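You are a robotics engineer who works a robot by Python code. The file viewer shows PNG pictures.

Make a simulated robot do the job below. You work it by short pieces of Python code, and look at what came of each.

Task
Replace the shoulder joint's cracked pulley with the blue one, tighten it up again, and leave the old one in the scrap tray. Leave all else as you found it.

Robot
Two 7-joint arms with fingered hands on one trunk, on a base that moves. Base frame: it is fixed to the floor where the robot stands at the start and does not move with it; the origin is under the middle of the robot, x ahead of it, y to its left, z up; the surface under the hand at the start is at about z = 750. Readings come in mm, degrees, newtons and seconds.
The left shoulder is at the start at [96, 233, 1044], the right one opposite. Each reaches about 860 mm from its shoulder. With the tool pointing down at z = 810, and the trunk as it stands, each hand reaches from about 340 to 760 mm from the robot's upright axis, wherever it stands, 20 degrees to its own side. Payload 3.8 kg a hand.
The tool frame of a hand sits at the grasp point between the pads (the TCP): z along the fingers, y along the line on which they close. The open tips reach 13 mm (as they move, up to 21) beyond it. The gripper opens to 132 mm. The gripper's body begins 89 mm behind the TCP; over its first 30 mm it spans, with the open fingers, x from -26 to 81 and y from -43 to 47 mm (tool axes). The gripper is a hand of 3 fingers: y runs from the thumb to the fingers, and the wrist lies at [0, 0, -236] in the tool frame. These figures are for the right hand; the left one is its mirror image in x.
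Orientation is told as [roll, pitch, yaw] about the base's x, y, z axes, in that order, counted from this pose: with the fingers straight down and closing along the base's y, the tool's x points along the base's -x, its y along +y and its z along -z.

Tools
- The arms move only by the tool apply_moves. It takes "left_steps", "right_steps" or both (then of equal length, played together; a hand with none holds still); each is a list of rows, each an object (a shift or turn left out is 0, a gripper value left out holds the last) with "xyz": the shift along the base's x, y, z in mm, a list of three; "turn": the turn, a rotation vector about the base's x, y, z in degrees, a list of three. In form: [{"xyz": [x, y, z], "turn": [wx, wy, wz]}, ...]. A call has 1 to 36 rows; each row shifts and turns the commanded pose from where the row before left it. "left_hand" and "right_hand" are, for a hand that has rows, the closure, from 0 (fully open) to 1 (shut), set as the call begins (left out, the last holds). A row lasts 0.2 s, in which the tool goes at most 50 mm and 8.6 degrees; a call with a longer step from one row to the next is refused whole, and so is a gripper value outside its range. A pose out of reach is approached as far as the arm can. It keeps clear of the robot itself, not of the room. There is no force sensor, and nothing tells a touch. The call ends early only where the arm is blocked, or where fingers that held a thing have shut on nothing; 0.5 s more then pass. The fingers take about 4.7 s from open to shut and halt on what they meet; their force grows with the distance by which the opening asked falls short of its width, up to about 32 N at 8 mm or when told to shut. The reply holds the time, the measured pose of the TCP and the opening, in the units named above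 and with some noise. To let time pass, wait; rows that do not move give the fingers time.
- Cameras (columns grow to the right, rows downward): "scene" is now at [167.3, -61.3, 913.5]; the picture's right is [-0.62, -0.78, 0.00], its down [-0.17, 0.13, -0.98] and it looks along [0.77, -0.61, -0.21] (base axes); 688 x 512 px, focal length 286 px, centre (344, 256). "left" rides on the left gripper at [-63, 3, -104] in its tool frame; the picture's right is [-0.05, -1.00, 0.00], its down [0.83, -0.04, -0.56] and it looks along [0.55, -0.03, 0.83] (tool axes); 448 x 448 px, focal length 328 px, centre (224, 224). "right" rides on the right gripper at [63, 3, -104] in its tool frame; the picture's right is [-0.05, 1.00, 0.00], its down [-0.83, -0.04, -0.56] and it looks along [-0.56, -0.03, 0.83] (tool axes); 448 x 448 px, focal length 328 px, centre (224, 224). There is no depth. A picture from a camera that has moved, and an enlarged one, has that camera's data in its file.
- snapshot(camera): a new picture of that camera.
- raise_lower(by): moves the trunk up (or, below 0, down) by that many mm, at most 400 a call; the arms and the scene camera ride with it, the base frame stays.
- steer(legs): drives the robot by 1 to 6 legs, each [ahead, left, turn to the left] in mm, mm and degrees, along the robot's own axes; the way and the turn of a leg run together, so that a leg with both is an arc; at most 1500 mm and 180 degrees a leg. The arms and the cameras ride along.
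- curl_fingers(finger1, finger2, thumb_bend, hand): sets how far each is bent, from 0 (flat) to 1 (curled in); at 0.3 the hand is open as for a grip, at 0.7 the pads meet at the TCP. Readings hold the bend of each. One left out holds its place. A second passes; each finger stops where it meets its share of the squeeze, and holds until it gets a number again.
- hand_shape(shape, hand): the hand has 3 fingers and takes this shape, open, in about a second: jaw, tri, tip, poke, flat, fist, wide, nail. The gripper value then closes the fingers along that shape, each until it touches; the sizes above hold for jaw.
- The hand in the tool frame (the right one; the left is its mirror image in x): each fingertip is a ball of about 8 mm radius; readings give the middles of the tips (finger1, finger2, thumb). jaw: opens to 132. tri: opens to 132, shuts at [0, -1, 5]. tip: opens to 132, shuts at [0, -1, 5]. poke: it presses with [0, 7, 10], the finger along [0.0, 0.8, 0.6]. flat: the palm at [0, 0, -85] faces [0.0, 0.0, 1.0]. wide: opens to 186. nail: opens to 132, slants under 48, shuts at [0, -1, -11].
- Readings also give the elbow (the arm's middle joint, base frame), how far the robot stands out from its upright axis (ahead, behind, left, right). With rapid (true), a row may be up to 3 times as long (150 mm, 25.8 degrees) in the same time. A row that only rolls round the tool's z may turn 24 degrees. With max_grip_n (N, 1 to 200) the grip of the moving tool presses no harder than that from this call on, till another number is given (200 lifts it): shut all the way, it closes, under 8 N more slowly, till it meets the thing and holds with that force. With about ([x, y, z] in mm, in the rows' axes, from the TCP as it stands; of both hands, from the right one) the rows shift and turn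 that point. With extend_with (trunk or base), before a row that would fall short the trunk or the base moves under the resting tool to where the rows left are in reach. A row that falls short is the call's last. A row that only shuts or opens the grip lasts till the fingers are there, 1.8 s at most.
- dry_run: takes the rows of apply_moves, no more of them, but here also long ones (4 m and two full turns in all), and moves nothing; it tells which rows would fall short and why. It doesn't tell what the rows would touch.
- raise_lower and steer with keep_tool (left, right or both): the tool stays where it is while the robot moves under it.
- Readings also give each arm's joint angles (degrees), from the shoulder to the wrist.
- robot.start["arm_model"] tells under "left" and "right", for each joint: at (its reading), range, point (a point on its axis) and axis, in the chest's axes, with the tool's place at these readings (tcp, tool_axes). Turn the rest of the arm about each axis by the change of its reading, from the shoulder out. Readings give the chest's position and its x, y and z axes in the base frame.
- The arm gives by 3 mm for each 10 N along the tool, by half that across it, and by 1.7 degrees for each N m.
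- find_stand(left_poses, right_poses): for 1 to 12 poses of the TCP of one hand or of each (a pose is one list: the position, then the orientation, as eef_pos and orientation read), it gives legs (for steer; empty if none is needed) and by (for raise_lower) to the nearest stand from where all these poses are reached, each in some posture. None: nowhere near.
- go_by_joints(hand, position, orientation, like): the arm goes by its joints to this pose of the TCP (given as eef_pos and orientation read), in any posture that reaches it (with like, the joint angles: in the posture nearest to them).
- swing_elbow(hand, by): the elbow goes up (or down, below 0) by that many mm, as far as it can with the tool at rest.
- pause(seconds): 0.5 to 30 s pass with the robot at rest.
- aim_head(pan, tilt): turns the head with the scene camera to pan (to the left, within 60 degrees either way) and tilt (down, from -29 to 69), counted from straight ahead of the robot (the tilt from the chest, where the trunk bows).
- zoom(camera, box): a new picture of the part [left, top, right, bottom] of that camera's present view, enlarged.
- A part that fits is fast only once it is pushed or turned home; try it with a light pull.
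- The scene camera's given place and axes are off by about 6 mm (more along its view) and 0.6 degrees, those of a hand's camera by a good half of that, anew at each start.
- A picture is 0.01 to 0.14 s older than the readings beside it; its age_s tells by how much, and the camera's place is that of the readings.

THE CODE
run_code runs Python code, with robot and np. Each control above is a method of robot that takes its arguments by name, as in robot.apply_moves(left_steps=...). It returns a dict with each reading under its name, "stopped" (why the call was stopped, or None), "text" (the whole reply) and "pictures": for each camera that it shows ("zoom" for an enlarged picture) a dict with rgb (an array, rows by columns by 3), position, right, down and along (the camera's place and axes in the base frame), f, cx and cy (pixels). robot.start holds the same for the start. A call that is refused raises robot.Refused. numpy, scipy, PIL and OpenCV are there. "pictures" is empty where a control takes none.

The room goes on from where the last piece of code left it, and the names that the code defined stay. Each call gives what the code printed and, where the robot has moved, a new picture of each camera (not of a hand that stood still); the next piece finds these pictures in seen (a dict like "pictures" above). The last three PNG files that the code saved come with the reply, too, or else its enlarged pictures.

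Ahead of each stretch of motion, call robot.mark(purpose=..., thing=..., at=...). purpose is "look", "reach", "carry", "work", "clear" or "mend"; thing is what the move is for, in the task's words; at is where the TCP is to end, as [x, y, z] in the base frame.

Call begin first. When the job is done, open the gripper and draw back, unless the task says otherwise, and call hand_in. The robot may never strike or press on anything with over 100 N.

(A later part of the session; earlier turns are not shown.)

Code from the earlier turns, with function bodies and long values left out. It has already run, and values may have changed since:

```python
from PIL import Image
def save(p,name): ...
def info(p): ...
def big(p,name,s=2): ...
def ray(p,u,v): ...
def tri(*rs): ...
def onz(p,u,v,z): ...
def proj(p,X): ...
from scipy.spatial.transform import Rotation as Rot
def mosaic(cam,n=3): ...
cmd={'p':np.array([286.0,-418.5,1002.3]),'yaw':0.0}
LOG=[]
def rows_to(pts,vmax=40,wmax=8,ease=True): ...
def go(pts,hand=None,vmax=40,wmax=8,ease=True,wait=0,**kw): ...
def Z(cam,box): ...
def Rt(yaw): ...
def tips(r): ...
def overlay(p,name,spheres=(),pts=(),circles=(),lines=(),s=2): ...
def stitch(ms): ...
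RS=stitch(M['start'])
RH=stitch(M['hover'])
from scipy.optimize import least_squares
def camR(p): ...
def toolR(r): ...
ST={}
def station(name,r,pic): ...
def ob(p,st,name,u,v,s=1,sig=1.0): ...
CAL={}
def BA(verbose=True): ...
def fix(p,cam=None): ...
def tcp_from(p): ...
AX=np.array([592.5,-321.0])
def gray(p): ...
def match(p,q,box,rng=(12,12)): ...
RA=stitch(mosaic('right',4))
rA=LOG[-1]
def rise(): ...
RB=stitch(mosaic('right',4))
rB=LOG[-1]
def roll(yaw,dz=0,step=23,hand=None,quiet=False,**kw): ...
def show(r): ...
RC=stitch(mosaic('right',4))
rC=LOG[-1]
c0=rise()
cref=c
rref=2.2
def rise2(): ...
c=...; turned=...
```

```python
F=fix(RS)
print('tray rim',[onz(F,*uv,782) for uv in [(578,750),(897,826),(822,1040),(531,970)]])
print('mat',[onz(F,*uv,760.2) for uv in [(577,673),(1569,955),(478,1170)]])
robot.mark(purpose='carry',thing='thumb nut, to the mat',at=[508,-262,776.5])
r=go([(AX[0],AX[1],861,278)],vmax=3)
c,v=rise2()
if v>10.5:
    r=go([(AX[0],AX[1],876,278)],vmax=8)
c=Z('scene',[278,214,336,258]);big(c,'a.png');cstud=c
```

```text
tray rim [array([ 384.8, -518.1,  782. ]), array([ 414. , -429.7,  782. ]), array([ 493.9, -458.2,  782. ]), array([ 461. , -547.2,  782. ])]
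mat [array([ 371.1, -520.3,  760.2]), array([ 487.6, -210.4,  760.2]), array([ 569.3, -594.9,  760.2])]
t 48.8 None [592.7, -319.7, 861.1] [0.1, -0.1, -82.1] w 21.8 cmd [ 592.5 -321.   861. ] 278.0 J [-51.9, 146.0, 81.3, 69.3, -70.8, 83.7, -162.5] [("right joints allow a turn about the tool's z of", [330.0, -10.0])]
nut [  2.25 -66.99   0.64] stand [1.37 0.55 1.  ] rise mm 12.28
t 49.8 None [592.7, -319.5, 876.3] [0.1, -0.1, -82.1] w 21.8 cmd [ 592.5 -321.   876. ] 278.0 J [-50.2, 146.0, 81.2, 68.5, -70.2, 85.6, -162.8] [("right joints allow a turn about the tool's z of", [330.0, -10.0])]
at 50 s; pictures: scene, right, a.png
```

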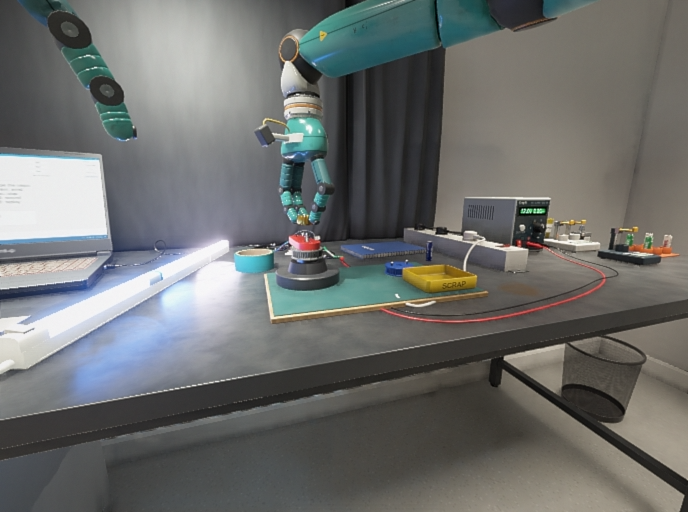

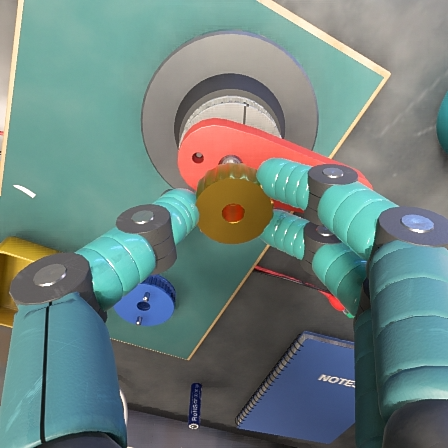

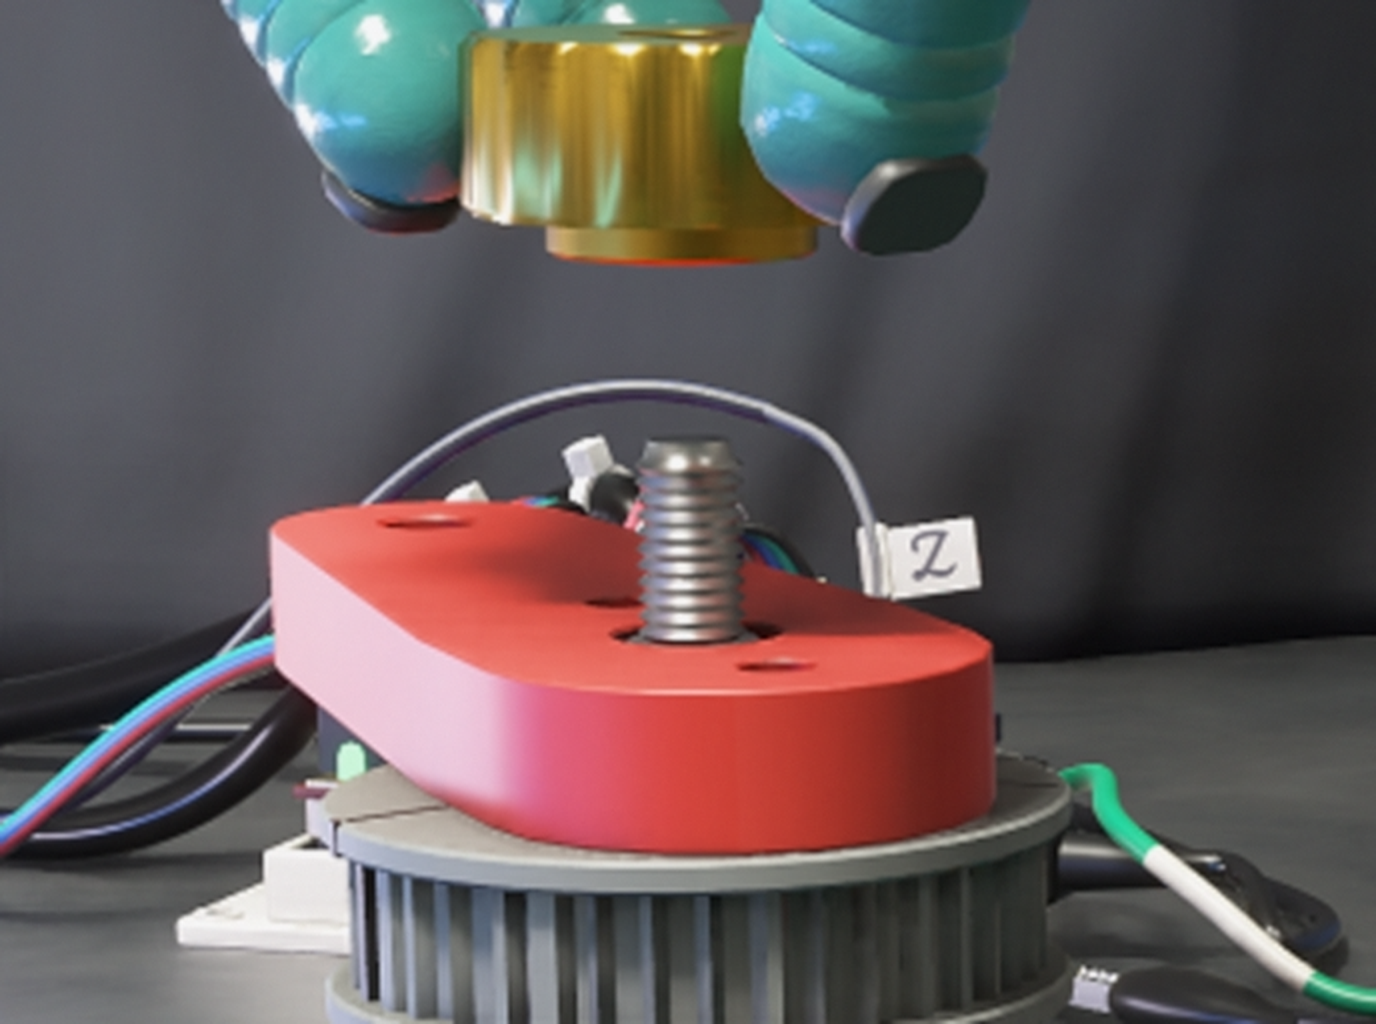

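```python
RD=stitch(mosaic('right',4));rD=LOG[-1]
NUT=np.array([508.,-262.])
path=[(560,-298,878,245),(522,-272,860,200),(508,-262,822,155),(508,-262,790,140)]
rows,_=rows_to(path,30,20)
print(robot.dry_run(right_steps=rows+[{'xyz':[0,0,-14]}])['text'])
def go2(segs,hand=None,pre=0,wait=0,**kw):
    """several stretches with their own speeds in one call"""
    keep=(cmd['p'].copy(),cmd['yaw']);rows=[{"xyz":[0,0,0]}]*pre
    for pts,v,w in segs:
        rr,end=rows_to(pts,v,w);rows+=rr;cmd['p']=end[:3].copy();cmd['yaw']=float(end[3])
    rows+=[{"xyz":[0,0,0]}]*wait
    if hand is not None: kw['right_hand']=hand
    try: r=robot.apply_moves(right_steps=rows,**kw)
    except robot.Refused:
        cmd['p'],cmd['yaw']=keep;raise
    show(r);return r
r=go2([(path,30,20),([(508,-262,776.5,140)],5,8)])
def zs(X,w=60,cam='scene'):
    p=fix(robot.snapshot(camera=cam)['pictures'][cam],cam);u,v=proj(p,X);h=w*512/688 if cam=='scene' else w
    W,H=p['rgb'].shape[1],p['rgb'].shape[0]
    u=np.clip(u,w/2,W-w/2);v=np.clip(v,h/2,H-h/2)
    return Z(cam,[u-w/2,v-h/2,u+w/2,v+h/2])
c=zs((508,-262,772),70);save(c,'a.png')
```

```text
every row is in reach
right fingertips at the last pose, as now bent (base frame): [[507.0, -283.0, 772.0], [488.0, -268.0, 772.0], [522.0, -246.0, 773.0]]
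Traceback (most recent call last):
  File "code18", line 17, in <module>
    r=go2([(path,30,20),([(508,-262,776.5,140)],5,8)])
  File "code18", line 13, in go2
    try: r=robot.apply_moves(right_steps=rows,**kw)
           ~~~~~~~~~~~~~~~~~^^^^^^^^^^^^^^^^^^^^^^^
Refused: row 1 steps farther than a row can; nothing moved
at 50 s; pictures: scene, 168_zoom.png, 169_zoom.png, 170_zoom.png
```

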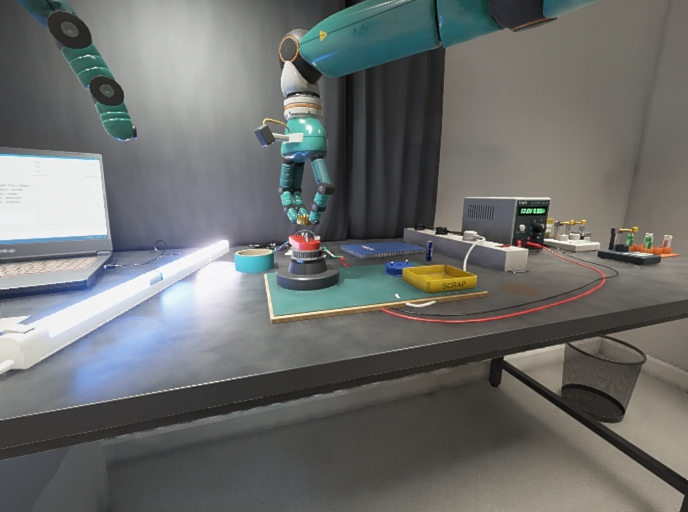

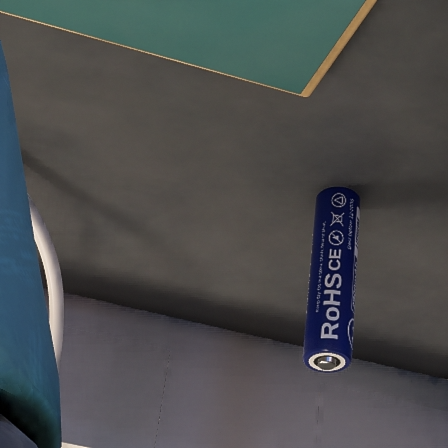

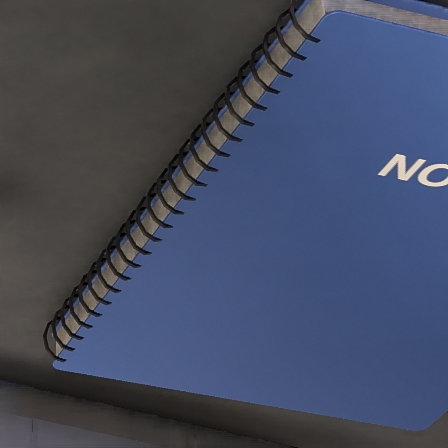

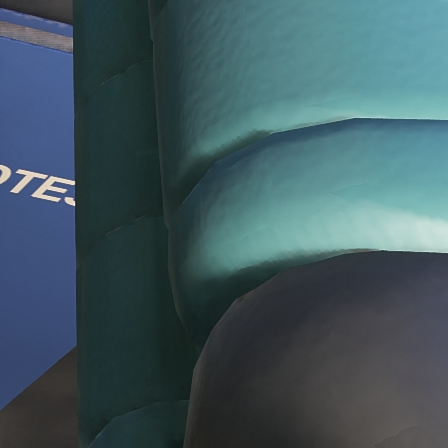

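```python
def zs(X,w=60,cam='scene'):
    p=fix(robot.snapshot(camera=cam)['pictures'][cam],cam);u,v=proj(p,X);h=w*512/688 if cam=='scene' else w
    W,H=p['rgb'].shape[1],p['rgb'].shape[0]
    u=np.clip(u,w/2,W-w/2);v=np.clip(v,h/2,H-h/2)
    return Z(cam,[u-w/2,v-h/2,u+w/2,v+h/2])
r=go2([(path,30,8.5),([(508,-262,776.5,140)],5,8)])
c=zs((508,-262,772),70);save(c,'a.png')
```

```text
t 54.7 None [507.6, -262.0, 777.4] [-0.2, -0.1, 140.0] w 21.9 cmd [ 508.  -262.   776.5] 140.0 J [-50.0, 141.8, 69.5, 97.8, -74.6, 66.7, -3.9] [("right joints allow a turn about the tool's z of", [180.0, -170.0])]
at 55 s; pictures: scene, right, a.png
```

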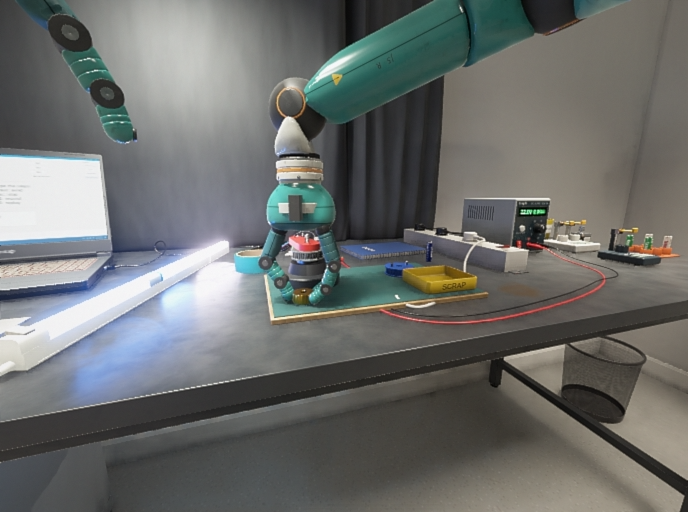

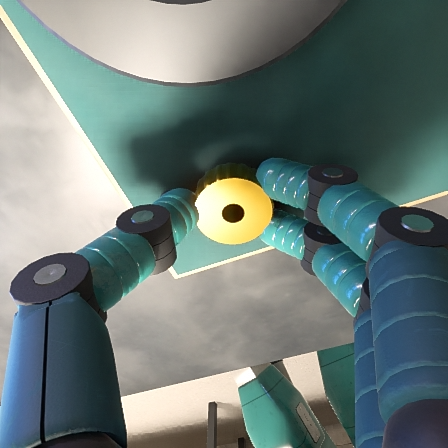

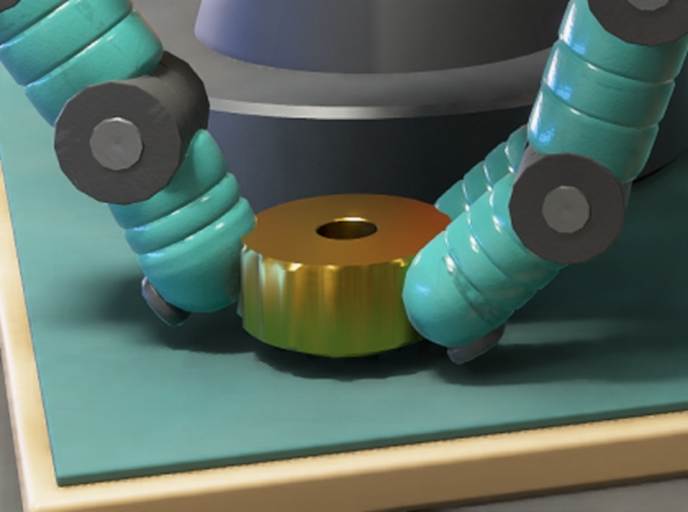

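```python
from scipy.ndimage import map_coordinates,gaussian_filter
def back(p,uv,z):
    uv=np.atleast_2d(uv)
    d=np.array(p['along'])+np.outer((uv[:,0]-p['cx'])/p['f'],p['right'])+np.outer((uv[:,1]-p['cy'])/p['f'],p['down'])
    o=np.array(p['position']);return o+d*((z-o[2])/d[:,2])[:,None]
def edges_along(p,X,N,w,thr=2.0,noteal=True):
    """X points, N normals (3D), search +-w mm; returns image points of the strongest edge"""
    if '_sm' not in p: p['_sm']=gaussian_filter(np.asarray(p['rgb']).astype(np.float32),(0.9,0.9,0))
    im=p['_sm'];out=[]
    for x,n in zip(X,N):
        a,b=proj(p,x-n*w),proj(p,x+n*w)
        if min(a.min(),b.min())<2 or max(a[0],b[0])>im.shape[1]-2 or max(a[1],b[1])>im.shape[0]-2: continue
        L=np.linalg.norm(b-a);m=max(int(L*4),12);s=np.linspace(0,1,m);uv=a+np.outer(s,b-a)
        c=np.stack([map_coordinates(im[...,k],[uv[:,1]-.5,uv[:,0]-.5],order=1) for k in range(3)],1)
        if noteal and ((c[:,1]-c[:,0])>25).any(): continue
        g=np.linalg.norm(np.gradient(gaussian_filter(c,(2,0)),axis=0),axis=1)*m/L;i=g.argmax()
        if g[i]<thr or i<2 or i>m-3: continue
        out.append(uv[i])
    return np.array(out).reshape(-1,2)
def cedges(p,c,R,w,a0=0,a1=360,n=90,**k):
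    t=np.radians(np.linspace(a0,a1,n,endpoint=False));N=np.stack([np.cos(t),np.sin(t),0*t],1)
    return edges_along(p,np.array(c)+R*N,N,w,**k)
FH,FA,FB,FC,FD,FS=[fix(q) for q in (RH,RA,RB,RC,RD,RS)]
# first guesses from hand-picked points of the hover picture
for nm,pts in dict(basetop=[(885,145),(556,480),(1220,480),(700,735)],conebot=[(888,294),(676,500),(1101,500)],conetop=[(888,353),(760,402),(1030,412)],pultop=[(888,404),(690,600),(1086,600)]).items():
    f=lambda x:np.linalg.norm(back(FH,np.array(pts,float),x[0])[:,:2]-AX,axis=1)-x[1]
    s=least_squares(f,[790,30]);print(nm,s.x.round(2),s.fun.round(2))
ang=np.radians(-11.83);Rl=np.array([[np.cos(ang),np.sin(ang)],[-np.sin(ang),np.cos(ang)]])
pts=np.array([(865,451),(818,454),(772,470),(738,500),(716,540),(709,585),(716,630),(738,672),(850,812),(1045,1028),(1100,1048),(1150,1036),(1188,985),(1180,940),(1100,770),(1010,575),(956,492),(916,464)],float)
print(((back(FH,pts,832.1)[:,:2]-AX)@Rl.T).round(1).tolist())
overlay(FC,'a.png',pts=[CAL['P'][k] for k in ('blue','pin1','pin2','c3','near','O')],s=1)
```

```text
basetop [776.9   54.72] [-0.45  1.16 -0.19 -0.52]
conebot [780.91  35.01] [ 0.03  0.53 -0.57]
conetop [796.57  29.84] [-0.01  0.12 -0.11]
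pultop [818.36  27.97] [ 0.02  0.36 -0.37]
[[-23.5, 10.8], [-26.2, 5.7], [-27.5, -0.2], [-26.6, -5.9], [-23.9, -11.2], [-19.6, -15.5], [-14.1, -18.3], [-7.6, -19.3], [18.5, -18.0], [68.5, -12.6], [76.9, -6.9], [78.7, 1.1], [72.4, 10.6], [63.7, 13.2], [30.9, 15.8], [-0.6, 18.5], [-13.5, 17.8], [-19.0, 15.3]]
at 55 s; pictures: a.png
```

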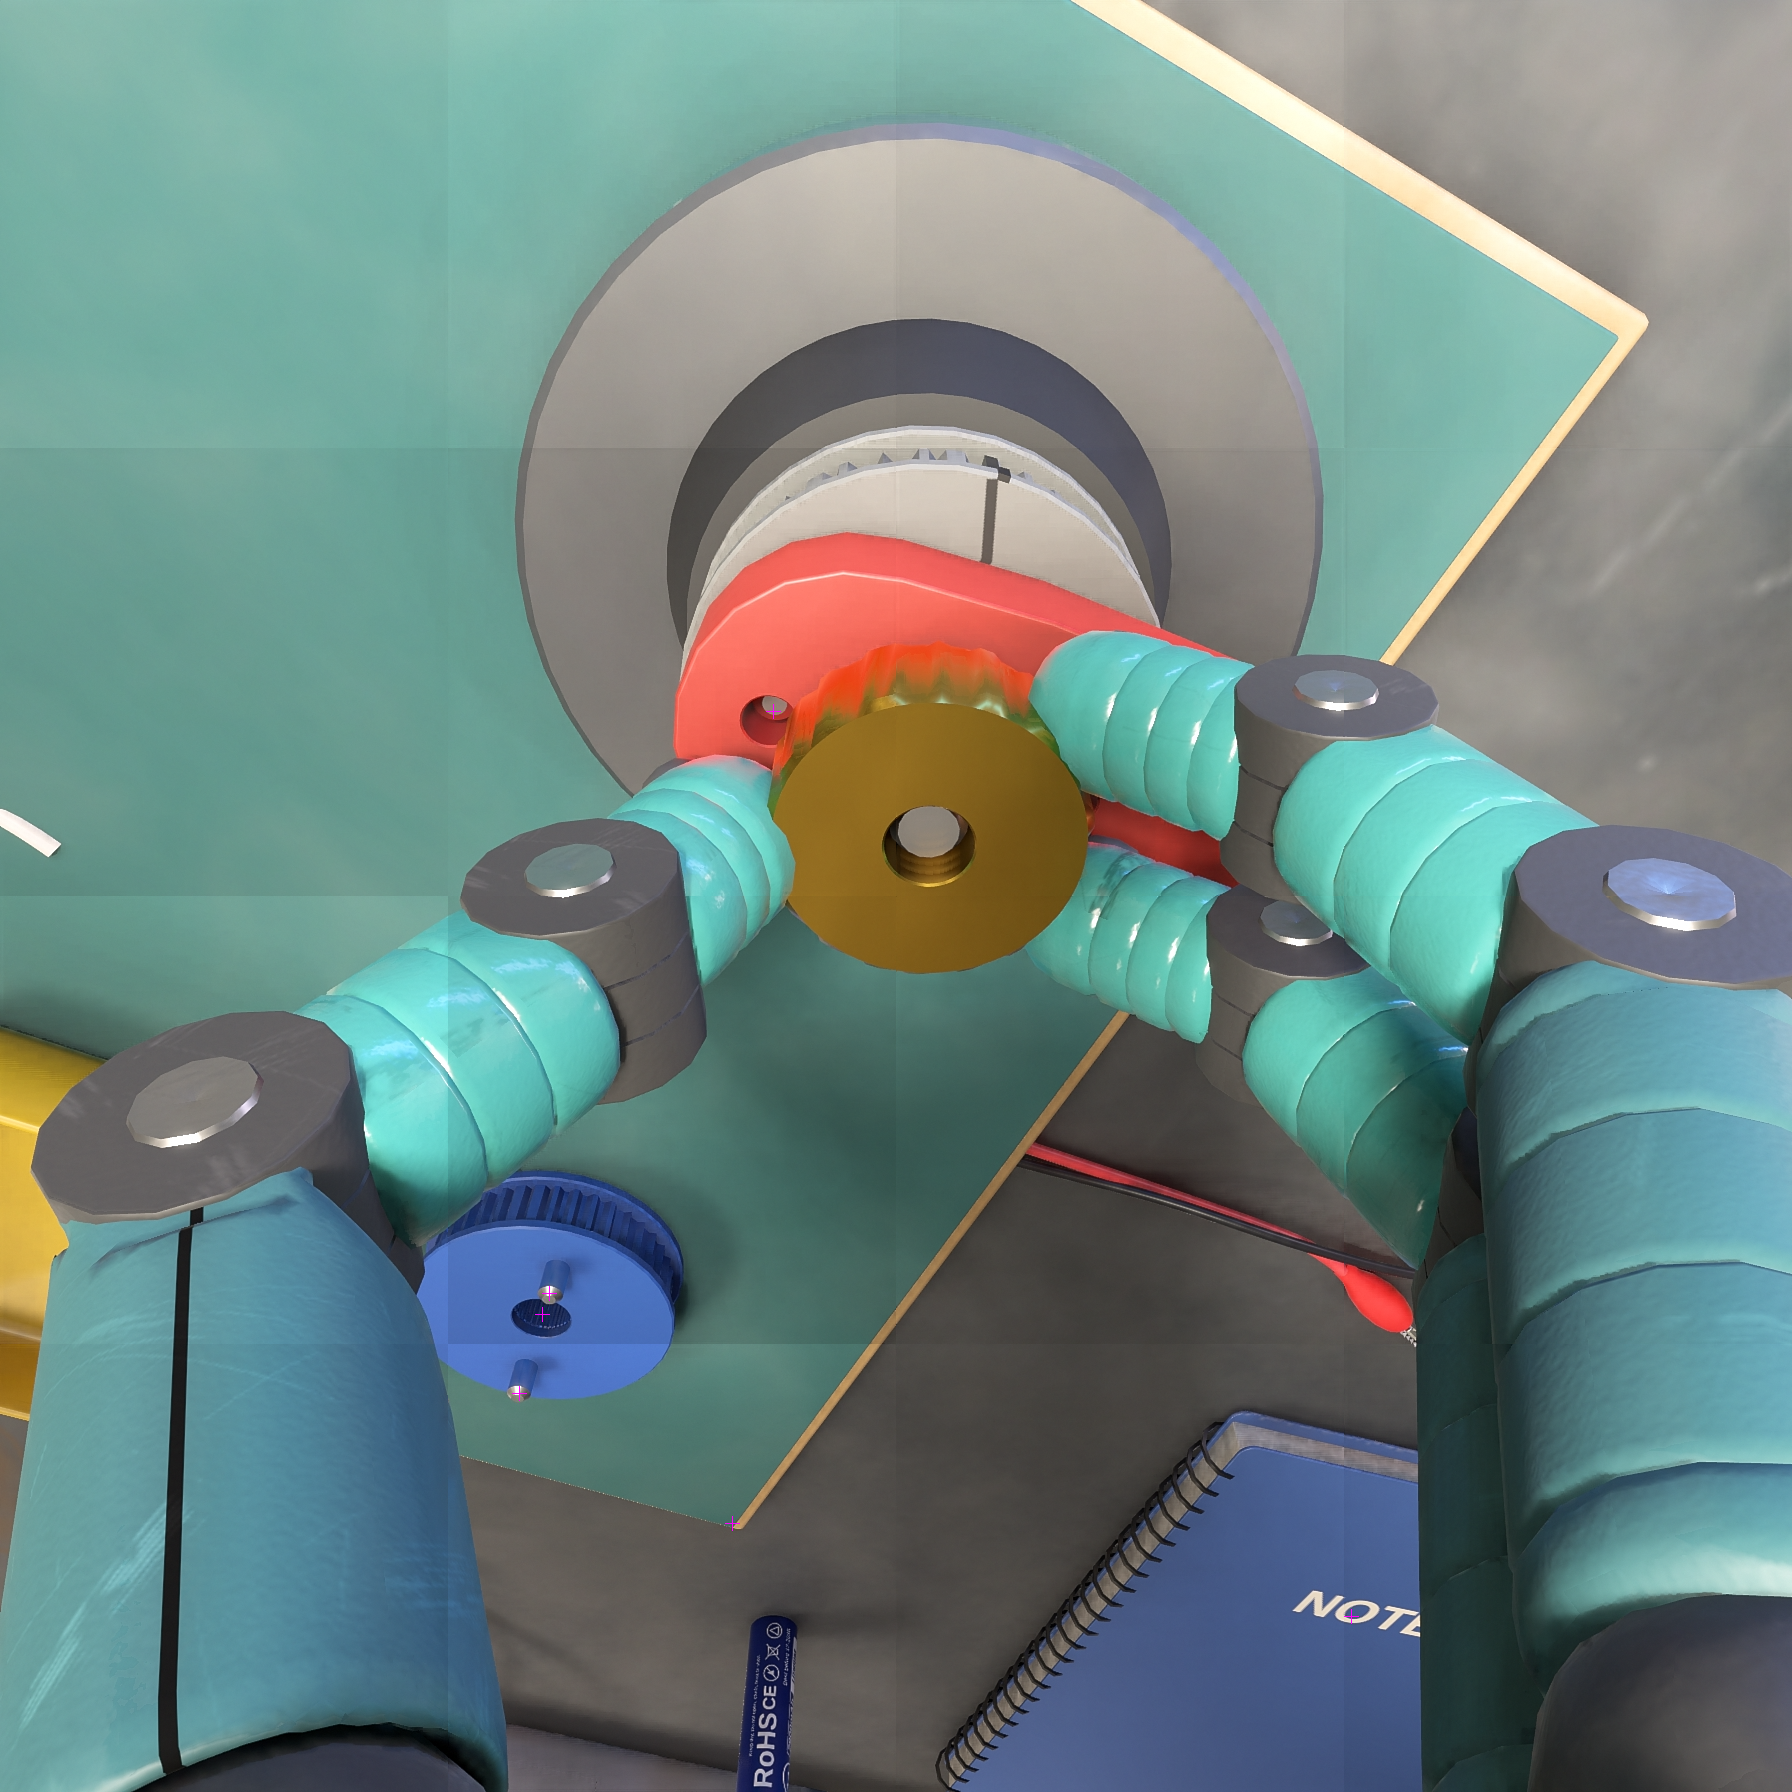

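```python
station('A',rA,RA);station('B',rB,RB);station('C',rC,RC)
for a in [(RA,'A','h1',640,1479,1,1.5),(RA,'A','h2',901,1572,1,1.5),(RA,'A','Z',565,1716,1,1.5),(RA,'A','led',844,1628,1,2),(RA,'A','nut',933,848,1,1.5),
 (RB,'B','c2',848,1227,1,1.5),(RB,'B','c4',229,213,1,1.5),(RC,'C','c4',1617,337,1,1.5),(RC,'C','c3',735,1523,1,1.5),(RC,'C','blue',541,1317,1,1),
 (RC,'C','pin1',548,1296,1,1),(RC,'C','pin2',517,1394,1,1),(RC,'C','O',1351,1617,1,1.5),(RS,'start','c2',1569,955,1,1.5)]: ob(*a)
RM=Rot.from_matrix([toolR(s['r']).T@camR(s['pic']) for s in ST.values()]).mean().as_matrix()
BA(False)
def stpic(s,p=None):
    q=dict(p or ST[s]['pic']);R,t=CAL['TP'][s];q['position']=t+R@CAL['th'];q['right'],q['down'],q['along']=(R@CAL['Rh']).T;return q
CIRC=[[778.5,54.3],[778.5,35.0],[799,29.7]]
def standedges(q,ax,w=0.7):
    a=np.degrees(np.arctan2(q['position'][1]-ax[1],q['position'][0]-ax[0]))
    return [cedges(q,(*ax,CIRC[0][0]),CIRC[0][1],w,a-100,a+100,80),cedges(q,(*ax,CIRC[1][0]),CIRC[1][1],w*2,a-88,a+88,80),cedges(q,(*ax,CIRC[2][0]),CIRC[2][1],w*1.5,a-50,a+50,50)]
ED={s:standedges(stpic(s),AX) for s in ST}
def f(x):
    out=[]
    for s in ST:
        q=stpic(s)
        for e,(z,R) in zip(ED[s],[(x[2],x[3]),(x[2],x[4]),(x[5],x[6])]):
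            if len(e): out+=list(np.linalg.norm(back(q,e,z)[:,:2]-x[:2],axis=1)-R)
    return np.array(out)
s=least_squares(f,[*AX,778.5,54.3,35,799,29.7],loss='cauchy',f_scale=0.15);print(s.x.round(2),np.median(abs(s.fun)),{k:[len(e) for e in v] for k,v in ED.items()})
for k in ('nut','near','far','blue','pin1','pin2','c2','c3','c4'): print(k,CAL['P'][k].round(2))
x=s.x;ST_AX=x[:2].copy();CIRC=[[x[2],x[3]],[x[2],x[4]],[x[5],x[6]]]
def crop(p,box):
    q={k:v for k,v in p.items() if k!='_sm'};l,t,r_,b=box;q['rgb']=p['rgb'][t:b,l:r_];q['cx']=p['cx']-l;q['cy']=p['cy']-t;return q
overlay(crop(stpic('A'),(480,90,1380,990)),'a.png',circles=[((*ST_AX,z),R) for z,R in CIRC]+[((*ST_AX,846.3),2.95)],s=1)
```

```text
hand [-2.96 -1.21 -6.61 -0.2  -0.16 -0.01] [0.4  0.51 0.55 0.1  0.09 0.12] 
scene [ 5.51  2.43  4.28  0.39 -0.14 -0.14] [1.21 1.23 0.94 0.15 0.13 0.1 ] rms 0.31598961242065654
start [ 0.54  0.75  0.33  0.02 -0.01 -0.02] [ 286.24 -418.4  1002.44] [287.0, -417.5, 1002.6]
hover [ 0.07  0.04  0.19 -0.03  0.03  0.03] [ 594.27 -316.13  886.62] [594.8, -315.5, 887.0]
A [ 0.25  0.72  0.9  -0.01 -0.03  0.01] [ 593.25 -321.53  847.23] [593.1, -320.7, 847.6]
B [ 0.38  0.41 -0.67 -0.01  0.    0.  ] [ 591.24 -321.43  847.43] [592.2, -320.4, 846.7]
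C [ 0.03  0.55  0.15  0.02 -0.01 -0.02] [ 593.08 -322.71  848.28] [593.0, -322.5, 849.4]
[ 592.25 -321.42  780.27   54.53   35.01  800.48   30.45] 0.16631310733065519 {'start': [73, 75, 37], 'hover': [68, 80, 50], 'A': [59, 78, 50], 'B': [40, 50, 45], 'C': [70, 80, 50]}
nut [ 592.43 -321.15  848.3 ]
near [ 575.73 -317.71  831.99]
far [ 657.18 -334.79  831.95]
blue [ 528.99 -491.2   776.36]
pin1 [ 533.09 -474.51  784.03]
pin2 [ 524.68 -507.53  784.07]
c2 [ 489.37 -208.62  759.3 ]
c3 [ 570.53 -594.32  759.73]
c4 [ 687.65 -284.23  759.62]
at 55 s; pictures: a.png
```

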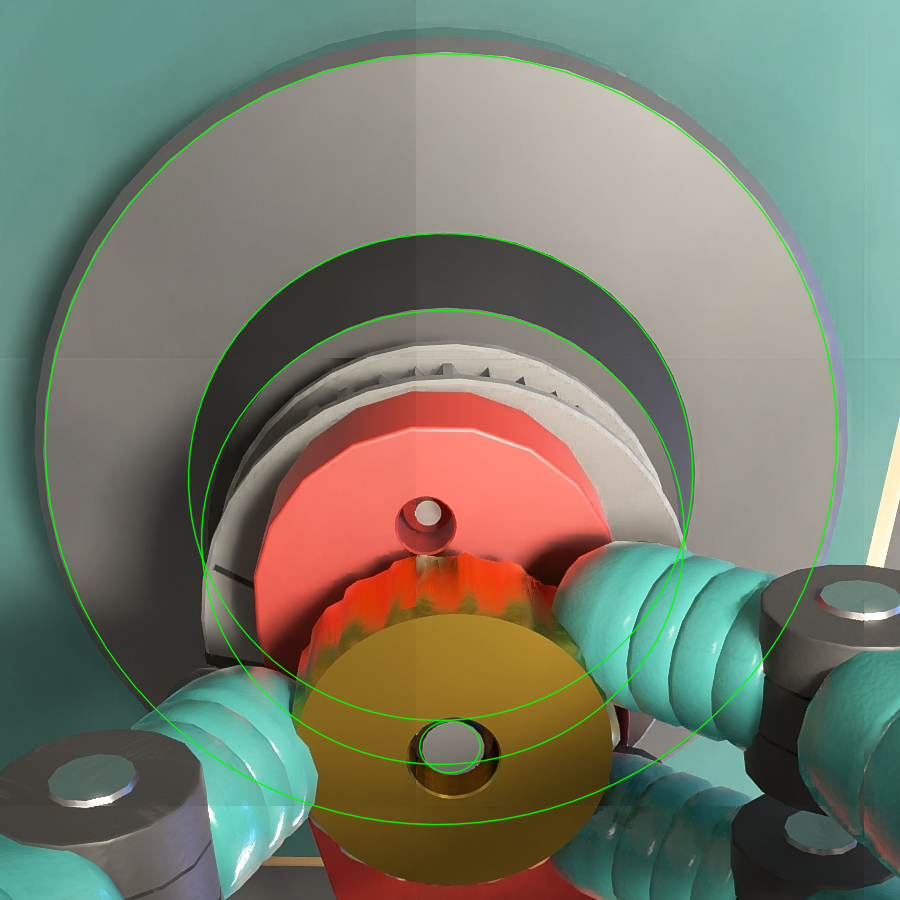

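```python
for it in range(2):
    ED={s:standedges(stpic(s),ST_AX) for s in ST}
    s=least_squares(f,x,loss='cauchy',f_scale=0.15);x=s.x;ST_AX=x[:2].copy();CIRC=[[x[2],x[3]],[x[2],x[4]],[x[5],x[6]]]
print(x.round(2),np.median(abs(s.fun)))
def refine(p,verbose=True):
    """hand picture -> picture with the camera's place fitted to the stand; also gives the TCP"""
    q=fix(p,'right');p0=np.array(q['position']);d=np.zeros(3)
    for it in range(4):
        E=standedges(q,ST_AX,[1.3,0.7,0.6,0.5][it])
        def g(d):
            q['position']=p0+d;out=[]
            for k,(e,(z,R)) in enumerate(zip(E,CIRC)):
                if len(e) and not(it==0 and k==0): out+=list((np.linalg.norm(back(q,e,z)[:,:2]-ST_AX,axis=1)-R)/0.15)
            return np.r_[out,d/1.0]
        s=least_squares(g,d,loss='cauchy');d=s.x;q['position']=p0+d
    Rc=camR(q)@CAL['Rh'].T;q['tcp']=q['position']-Rc@CAL['th']
    if verbose: print('refine',d.round(2),[len(e) for e in E],'med',np.median(abs(s.fun)).round(2),'tcp',q['tcp'].round(2))
    return q
for k in ST: refine(ST[k]['pic']);print('   ',k,CAL['TP'][k][1].round(2))
AX=ST_AX.copy()
G=np.r_[AX+30*np.array([np.cos(np.radians(-11.6)),np.sin(np.radians(-11.6))]),832.8]
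path=[(508,-262,800,138),(512,-265,850,100),(545,-284,878,55),(600,-315,878,5),(G[0],G[1],862,-14),(G[0],G[1],845,-14)]
rows,_=rows_to(path+[(*G,-14)],25,8.5);print(robot.dry_run(right_steps=rows)['text'])
robot.mark(purpose='clear',thing='thumb nut',at=[508,-262,800])
r=go2([(path[:1],16,8.5)],hand=0.6,pre=1)
robot.mark(purpose='reach',thing='red link on the pulley',at=G.tolist())
r=go2([(path[1:],25,8.5),([(*G,-14)],7,8)])
RE=stitch(mosaic('right',4));q=refine(RE)
c=zs((600,-323,828),80);save(c,'b.png');overlay(crop(q,(400,0,1500,1100)),'a.png',circles=[((*ST_AX,z),R) for z,R in CIRC]+[((*ST_AX,846.3),2.95)],s=1)
```

```text
[ 592.24 -321.43  780.98   54.57   35.06  801.67   30.65] 0.1222679727275171
refine [0.57 0.66 0.46] [77, 80, 38] med 0.37 tcp [ 286.27 -418.5  1002.56]
    start [ 286.24 -418.4  1002.44]
refine [-0.1  -0.07  0.3 ] [80, 80, 50] med 0.24 tcp [ 594.1  -316.24  886.73]
    hover [ 594.27 -316.13  886.62]
refine [0.38 0.6  0.83] [80, 78, 50] med 0.28 tcp [ 593.37 -321.66  847.17]
    A [ 593.25 -321.53  847.23]
refine [ 0.7   0.61 -0.25] [64, 48, 47] med 0.29 tcp [ 591.56 -321.23  847.86]
    B [ 591.24 -321.43  847.43]
refine [-0.11  0.96  0.5 ] [80, 80, 50] med 0.24 tcp [ 592.94 -322.29  848.62]
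    C [ 593.08 -322.71  848.28]
right hand would fall short: row 17, 18, 19, 21 (row 17: joint 2 at its end (1 is at the shoulder); short by 6.0 mm and 5.0 degrees; another posture of the arm reaches the last pose; with extend_with the robot looks for a place from which the rows are in reach)
right fingertips at the last pose, as now bent (base frame): [[614.0, -308.0, 829.0], [638.0, -313.0, 829.0], [617.0, -348.0, 830.0]]
t 57.0 None [507.9, -263.4, 800.9] [-0.1, 0.0, 138.1] w 51.4 cmd [ 508. -262.  800.] 138.0 J [-47.1, 140.8, 69.8, 98.2, -73.0, 69.4, -2.5] [("right joints allow a turn about the tool's z of", [180.0, -170.0])]
t 60.6 None [592.3, -311.1, 880.2] [-0.2, -0.2, 12.8] w 51.4 cmd [ 621.63 -327.46  832.8 ] -14.0 J [-53.4, 146.7, 87.2, 68.6, -73.4, 87.6, 104.1] [("right joints allow a turn about the tool's z of", [60.0, -270.0])]
refine [-0.52  0.55  0.41] [80, 80, 50] med 0.18 tcp [ 592.3  -311.53  879.63]
at 61 s; pictures: scene, right, b.png, a.png
```

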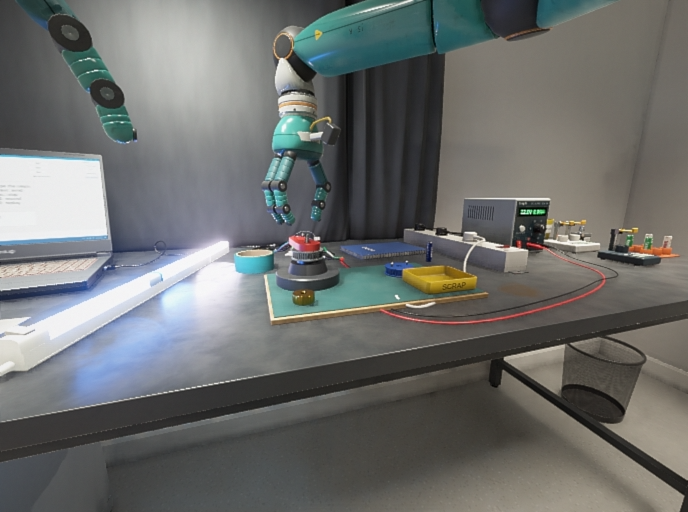

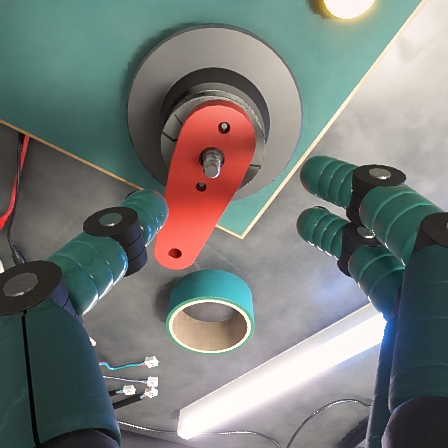

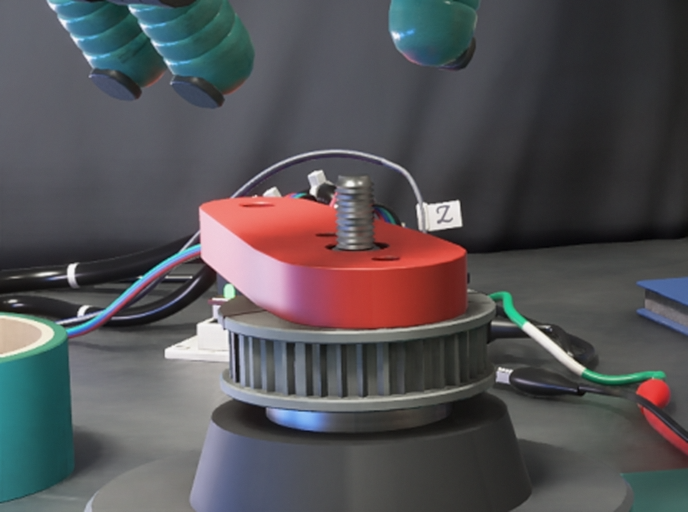

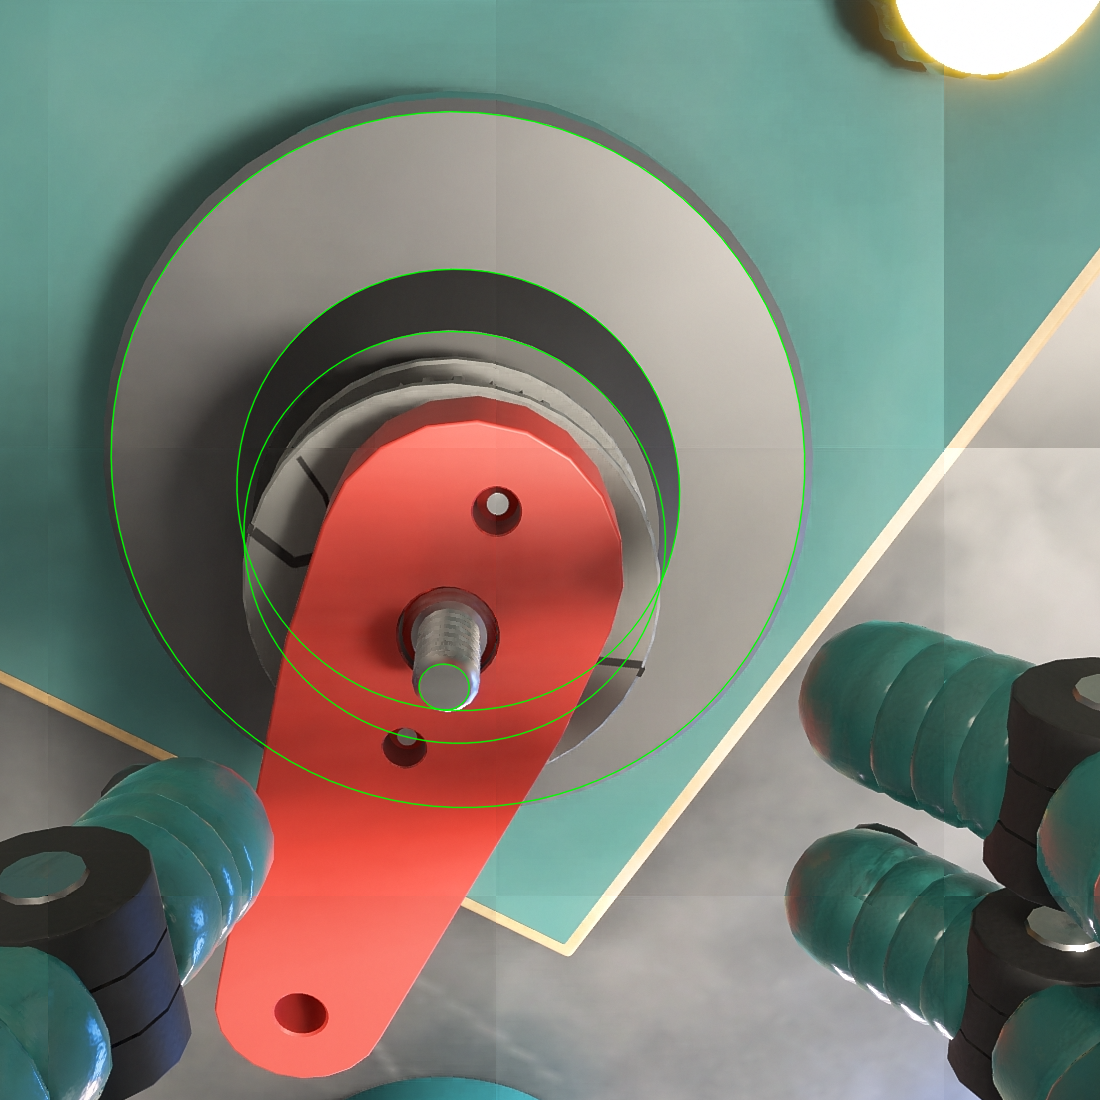

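```python
print(r['text'])
AM=robot.start['arm_model']['right']
def fk(q,chest=None):
    R=np.eye(3);t=np.zeros(3);el=None
    for i in range(7):
        a=R@np.array(AM['axis'][i]);p=R@np.array(AM['point'][i])+t
        if i==3: el=p
        Q=Rot.from_rotvec(a/np.linalg.norm(a)*(q[i]-AM['at'][i]),degrees=True).as_matrix()
        R=Q@R;t=Q@(t-p)+p
    C=np.array(LOG[-1]['chest axes']).T;c=np.array(LOG[-1]['chest position'] if chest is None else chest)
    return C@(R@np.array(AM['tcp'])+t)+c,C@R@np.array(AM['tool_axes']).T,C@el+c
q0=np.array(r['right_joint angles']);print(fk(q0))
def ik(P,yaw,ez,q0,chest=None):
    def g(q):
        t,R,e=fk(q,chest);return np.r_[t-P,5*Rot.from_matrix(R@Rt(yaw).T).as_rotvec(degrees=True),e[2]-ez]
    s=least_squares(g,q0);return s.x.round(1),np.abs(s.fun).max().round(1),fk(s.x,chest)[2].round()
for P,y in (((592,-311,880),13),(G,-14),(G+[0,0,35],-14)):
    for ez in (1170,1150,1130,1110,1090,1060,1030): print(np.round(P),ez,*ik(np.array(P),y,ez,q0))
```

```text
t: 60.6
left_eef_pos: [440.3, -1.6, 961.2]
left_orientation: [0.0, 0.0, 0.0]
left_width: 131.9
left_shape: jaw
left_bend: [0.3, 0.3, 0.3]
left_fingertips: [[-12.4, 74.3, 5.7], [12.0, 74.3, 5.4], [-0.2, -75.0, 4.1]]
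left_joint angles: [125.9, 41.6, -60.1, 100.1, -76.3, 105.7, -0.2]
left_elbow: [409.5, 283.7, 1109.2]
right_eef_pos: [592.3, -311.1, 880.2]
right_orientation: [-0.2, -0.2, 12.8]
right_width: 51.4
right_shape: jaw
right_bend: [0.54, 0.54, 0.54]
right_fingertips: [[12.7, 34.2, 5.6], [-12.1, 33.9, 5.7], [0.6, -35.0, 4.0]]
right_joint angles: [-53.4, 146.7, 87.2, 68.6, -73.4, 87.6, 104.1]
right_elbow: [314.3, -419.3, 1121.1]
right hand out of reach, approached as far as the arm can: row 16 (row 16: joint 2 at its end (1 is at the shoulder); short by 4.0 mm and 4.0 degrees)
right joints allow a turn about the tool's z of: [60.0, -270.0]
trunk travel left (down, up): [-336.0, 146.0]
robot x, y, heading: [1.7, -1.1, -0.0]
stands out: [641.0, 280.0, 343.0, 494.0]
chest position: [48.8, 0.2, 1036.2]
chest axes: [[0.865, -0.0001, -0.5017], [0.0, 1.0, -0.0001], [0.5017, 0.0001, 0.865]]
head pan, tilt: [-38.3, 12.3]
(array([ 592.96053339, -310.71137281,  880.03076372]), array([[-9.74902940e-01, -2.22267772e-01,  4.94243063e-03],
       [-2.22283966e-01,  9.74991919e-01, -6.47560595e-04],
       [-4.68431297e-03, -1.66319500e-03, -9.99928299e-01]]), array([ 313.54807196, -420.17326499, 1119.14806021]))
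[ 592 -311  880] 1170 [-34.5 150.7  53.8  68.9 -53.1  76.2  98. ] 0.0 [ 310. -394. 1170.]
[ 592 -311  880] 1150 [-41.7 148.3  67.   68.7 -61.6  80.8 100.9] 0.0 [ 311. -407. 1150.]
[ 592 -311  880] 1130 [-49.3 147.   80.1  68.5 -69.3  85.4 103. ] 0.0 [ 313. -417. 1130.]
[ 592 -311  880] 1110 [-56.8 146.7  93.   68.5 -76.4  89.9 104.4] 0.0 [ 315. -422. 1110.]
[ 592 -311  880] 1090 [-64.1 147.4 105.3  68.6 -83.3  94.4 105.2] 0.0 [ 317. -425. 1090.]
[ 592 -311  880] 1060 [-73.7 149.9 122.6  68.9 -93.3 101.2 105.5] 0.0 [ 321. -424. 1060.]
[ 592 -311  880] 1030 [ -81.4  154.1  138.2   69.2 -103.6  108.2  104.4] 0.0 [ 326. -417. 1030.]
[ 622. -327.  833.] 1170 [-32.8 166.3  21.8  58.  -20.7  65.  105.6] 0.0 [ 340. -325. 1170.]
[ 622. -327.  833.] 1150 [-39.1 158.7  42.8  57.6 -41.3  70.  114.6] 0.0 [ 336. -361. 1150.]
[ 622. -327.  833.] 1130 [-45.9 154.9  59.1  57.3 -54.5  74.9 119.2] 0.0 [ 334. -381. 1130.]
[ 622. -327.  833.] 1110 [-53.  152.9  74.2  57.1 -65.3  79.8 122.1] 0.0 [ 333. -393. 1110.]
[ 622. -327.  833.] 1090 [-60.1 152.2  88.6  57.  -75.   84.5 123.8] 0.0 [ 333. -401. 1090.]
[ 622. -327.  833.] 1060 [-70.2 153.2 108.9  57.1 -88.3  91.6 124.8] 0.0 [ 333. -406. 1060.]
[ 622. -327.  833.] 1030 [ -78.7  156.3  127.8   57.4 -101.4   98.7  124.3] 0.0 [ 335. -402. 1030.]
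[ 622. -327.  868.] 1170 [-33.6 160.2  36.6  56.4 -35.6  72.7 112.1] 0.0 [ 331. -351. 1170.]
[ 622. -327.  868.] 1150 [-40.2 155.6  54.   56.1 -50.1  77.5 117.5] 0.0 [ 330. -374. 1150.]
[ 622. -327.  868.] 1130 [-47.2 153.1  69.6  55.8 -61.5  82.3 120.7] 0.0 [ 330. -388. 1130.]
[ 622. -327.  868.] 1110 [-54.4 152.   84.6  55.7 -71.6  87.1 122.8] 0.0 [ 331. -397. 1110.]
[ 622. -327.  868.] 1090 [-61.5 152.2  98.9  55.7 -80.9  91.8 124. ] 0.0 [ 332. -402. 1090.]
[ 622. -327.  868.] 1060 [-71.  154.3 119.   56.  -94.5  99.  124.3] 0.0 [ 335. -402. 1060.]
[ 622. -327.  868.] 1030 [ -78.7  158.5  137.9   56.3 -108.5  106.2  122.8] 0.0 [ 340. -394. 1030.]
at 61 s; pictures: none, as the robot has not moved
```

```python
poses=[(G,-14),(G+[0,0,40],-14),((529,-491,776),-21),((438,-488,780),-21),((438,-488,860),-21),((508,-262,776),100),((517,-368,773),-14),((592,-321,875),70)]
for sh in ((0,0,0),(40,0,0),(60,0,0),(50,-30,0),(0,50,0),(0,0,50),(80,0,0)):
    print(sh,[ (lambda q:(q[0],q[1],q[3],q[5]))(ik(np.array(P)-sh,y,1115,q0)[0].tolist()) for P,y in poses])
print(robot.find_stand(right_poses=[[*map(float,P),0,0,y] for P,y in poses])['text'])
FS=fix(RS);print('table edge',onz(FS,0,70,750),onz(FS,1640,622,750))
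L0=robot.start['pictures']['left'];print(onz(L0,70,0,750),onz(L0,447,181,750),'knee~',onz(L0,165,190,350),'toe',onz(L0,183,147,20))
save(robot.snapshot(camera='left')['pictures']['left'],'a.png')
```

```text
(0, 0, 0) [(-51.2, 153.3, 57.1, 78.6), (-52.8, 152.1, 55.5, 86.9), (-52.8, 130.5, 72.2, 67.3), (-62.4, 112.4, 96.7, 69.4), (-11.3, 108.6, 97.6, 84.9), (-53.7, 141.5, 97.5, 68.5), (-54.3, 133.0, 90.3, 67.6), (-54.9, 145.9, 68.2, 87.7)]
(40, 0, 0) [(-53.9, 144.3, 73.0, 79.3), (-55.5, 143.5, 71.7, 87.4), (-54.7, 122.1, 83.8, 68.0), (-55.0, 105.4, 105.4, 69.6), (-47.1, 102.2, 104.8, 85.1), (-55.0, 136.4, 107.7, 68.9), (-56.0, 126.5, 100.7, 68.1), (-57.3, 138.7, 81.8, 87.9)]
(60, 0, 0) [(-55.0, 140.6, 79.7, 79.5), (-56.7, 139.8, 78.5, 87.5), (-55.7, 118.3, 88.9, 68.2), (-56.4, 102.0, 109.3, 69.8), (-50.5, 98.8, 108.7, 85.2), (-55.6, 134.0, 112.5, 69.1), (-57.0, 123.4, 105.6, 68.2), (-58.5, 135.5, 87.8, 88.0)]
(50, -30, 0) [(-54.1, 144.8, 77.9, 79.4), (-55.7, 144.1, 76.6, 87.4), (-55.9, 121.0, 90.6, 68.3), (-54.1, 105.1, 111.6, 69.8), (-46.7, 101.8, 111.0, 85.2), (-54.6, 139.2, 110.3, 69.0), (-56.2, 127.7, 105.2, 68.2), (-57.2, 139.9, 86.1, 88.0)]
(0, 50, 0) [(-51.0, 151.3, 52.3, 78.2), (-52.8, 150.0, 50.5, 86.7), (-51.1, 132.1, 62.4, 66.6), (-52.9, 111.7, 88.7, 69.0), (-28.4, 108.0, 88.7, 84.9), (-54.4, 136.1, 96.1, 68.5), (-54.3, 130.0, 85.6, 67.4), (-55.3, 142.8, 64.4, 87.7)]
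(0, 0, 50) [(-48.8, 157.5, 57.3, 67.6), (-50.8, 153.8, 57.3, 76.4), (-49.7, 137.1, 70.5, 55.7), (-49.5, 117.0, 95.5, 58.5), (25.8, 110.0, 101.3, 75.2), (-51.3, 146.1, 96.0, 57.7), (-51.5, 138.1, 88.7, 56.5), (-52.9, 147.1, 69.8, 77.6)]
(80, 0, 0) [(-56.1, 137.2, 85.9, 79.7), (-57.9, 136.5, 84.8, 87.5), (-57.2, 114.6, 93.7, 68.4), (-57.3, 98.5, 113.1, 69.9), (-52.7, 95.3, 112.4, 85.2), (-56.2, 131.7, 117.2, 69.2), (-58.2, 120.4, 110.2, 68.4), (-59.8, 132.5, 93.4, 88.0)]
legs: [[75.0, 0.0, 0.0]]
by: 0.0
table edge [ 217.9 -629.3  750. ] [ 374.8 -212.   750. ]
[499.4 124.  750. ] [ 360.  -241.8  750. ] knee~ [118.9 126.6 350. ] toe [105.3 117.   20. ]
at 61 s; pictures: scene, a.png
```

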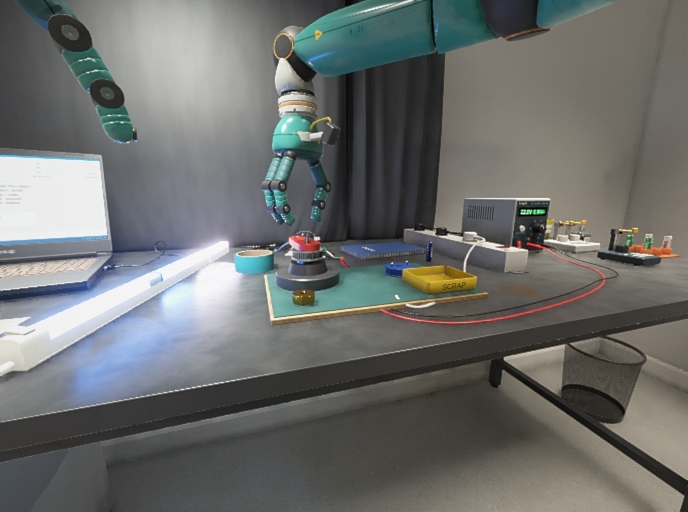

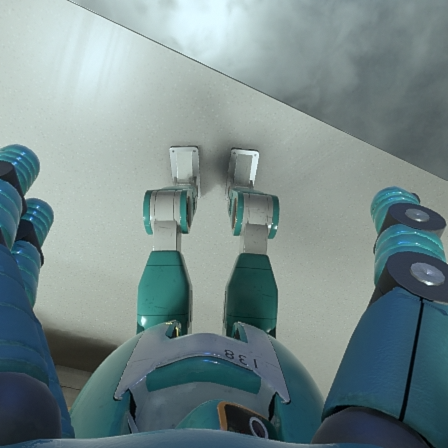

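```python
robot.mark(purpose='reach',thing='red link on the pulley',at=G.tolist())
r=robot.steer(legs=[[75,0,0]],keep_tool='right');show(r);print(r['text'])
RF=stitch(mosaic('right',4));q=refine(RF)
overlay(q,'a.png',circles=[((*ST_AX,z),R) for z,R in CIRC]+[((*ST_AX,846.3),2.95)],pts=[CAL['P'][k] for k in ('c4','h1','h2','near','far')],s=1)
Image.open('a.png').crop((300,0,1500,1200)).resize((900,900)).save('a.png')
```

```text
t 62.8 None [590.7, -311.3, 880.7] [-0.2, -0.2, 12.9] w 51.4 cmd [ 621.63 -327.46  832.8 ] -14.0 J [-51.5, 134.0, 86.8, 92.4, -73.9, 85.7, 115.0] []
t: 62.8
left_eef_pos: [513.3, -2.7, 962.0]
left_orientation: [0.0, 0.0, 0.0]
left_width: 131.9
left_shape: jaw
left_bend: [0.3, 0.3, 0.3]
left_fingertips: [[-12.4, 74.3, 5.7], [12.0, 74.3, 5.4], [-0.2, -75.0, 4.1]]
left_joint angles: [126.0, 41.6, -60.1, 100.1, -76.2, 105.7, -0.2]
left_elbow: [484.8, 282.0, 1109.8]
right_eef_pos: [590.7, -311.3, 880.7]
right_orientation: [-0.2, -0.2, 12.9]
right_width: 51.4
right_shape: jaw
right_bend: [0.54, 0.54, 0.54]
right_fingertips: [[12.7, 34.2, 5.6], [-12.1, 33.9, 5.7], [0.6, -35.0, 4.0]]
right_joint angles: [-51.5, 134.0, 86.8, 92.4, -73.9, 85.7, 115.0]
right_elbow: [338.9, -472.5, 1128.5]
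trunk travel left (down, up): [-336.0, 145.0]
robot x, y, heading: [74.3, 1.2, 0.3]
stands out: [568.0, 281.0, 343.0, 548.0]
chest position: [122.6, 0.7, 1036.0]
chest axes: [[0.865, 0.0, -0.5017], [0.0, 1.0, 0.0], [0.5017, 0.0, 0.865]]
head pan, tilt: [-38.3, 12.3]
refine [-0.79  0.24  0.49] [80, 77, 50] med 0.22 tcp [ 590.02 -311.6   880.34]
at 63 s; pictures: scene, left, a.png
```

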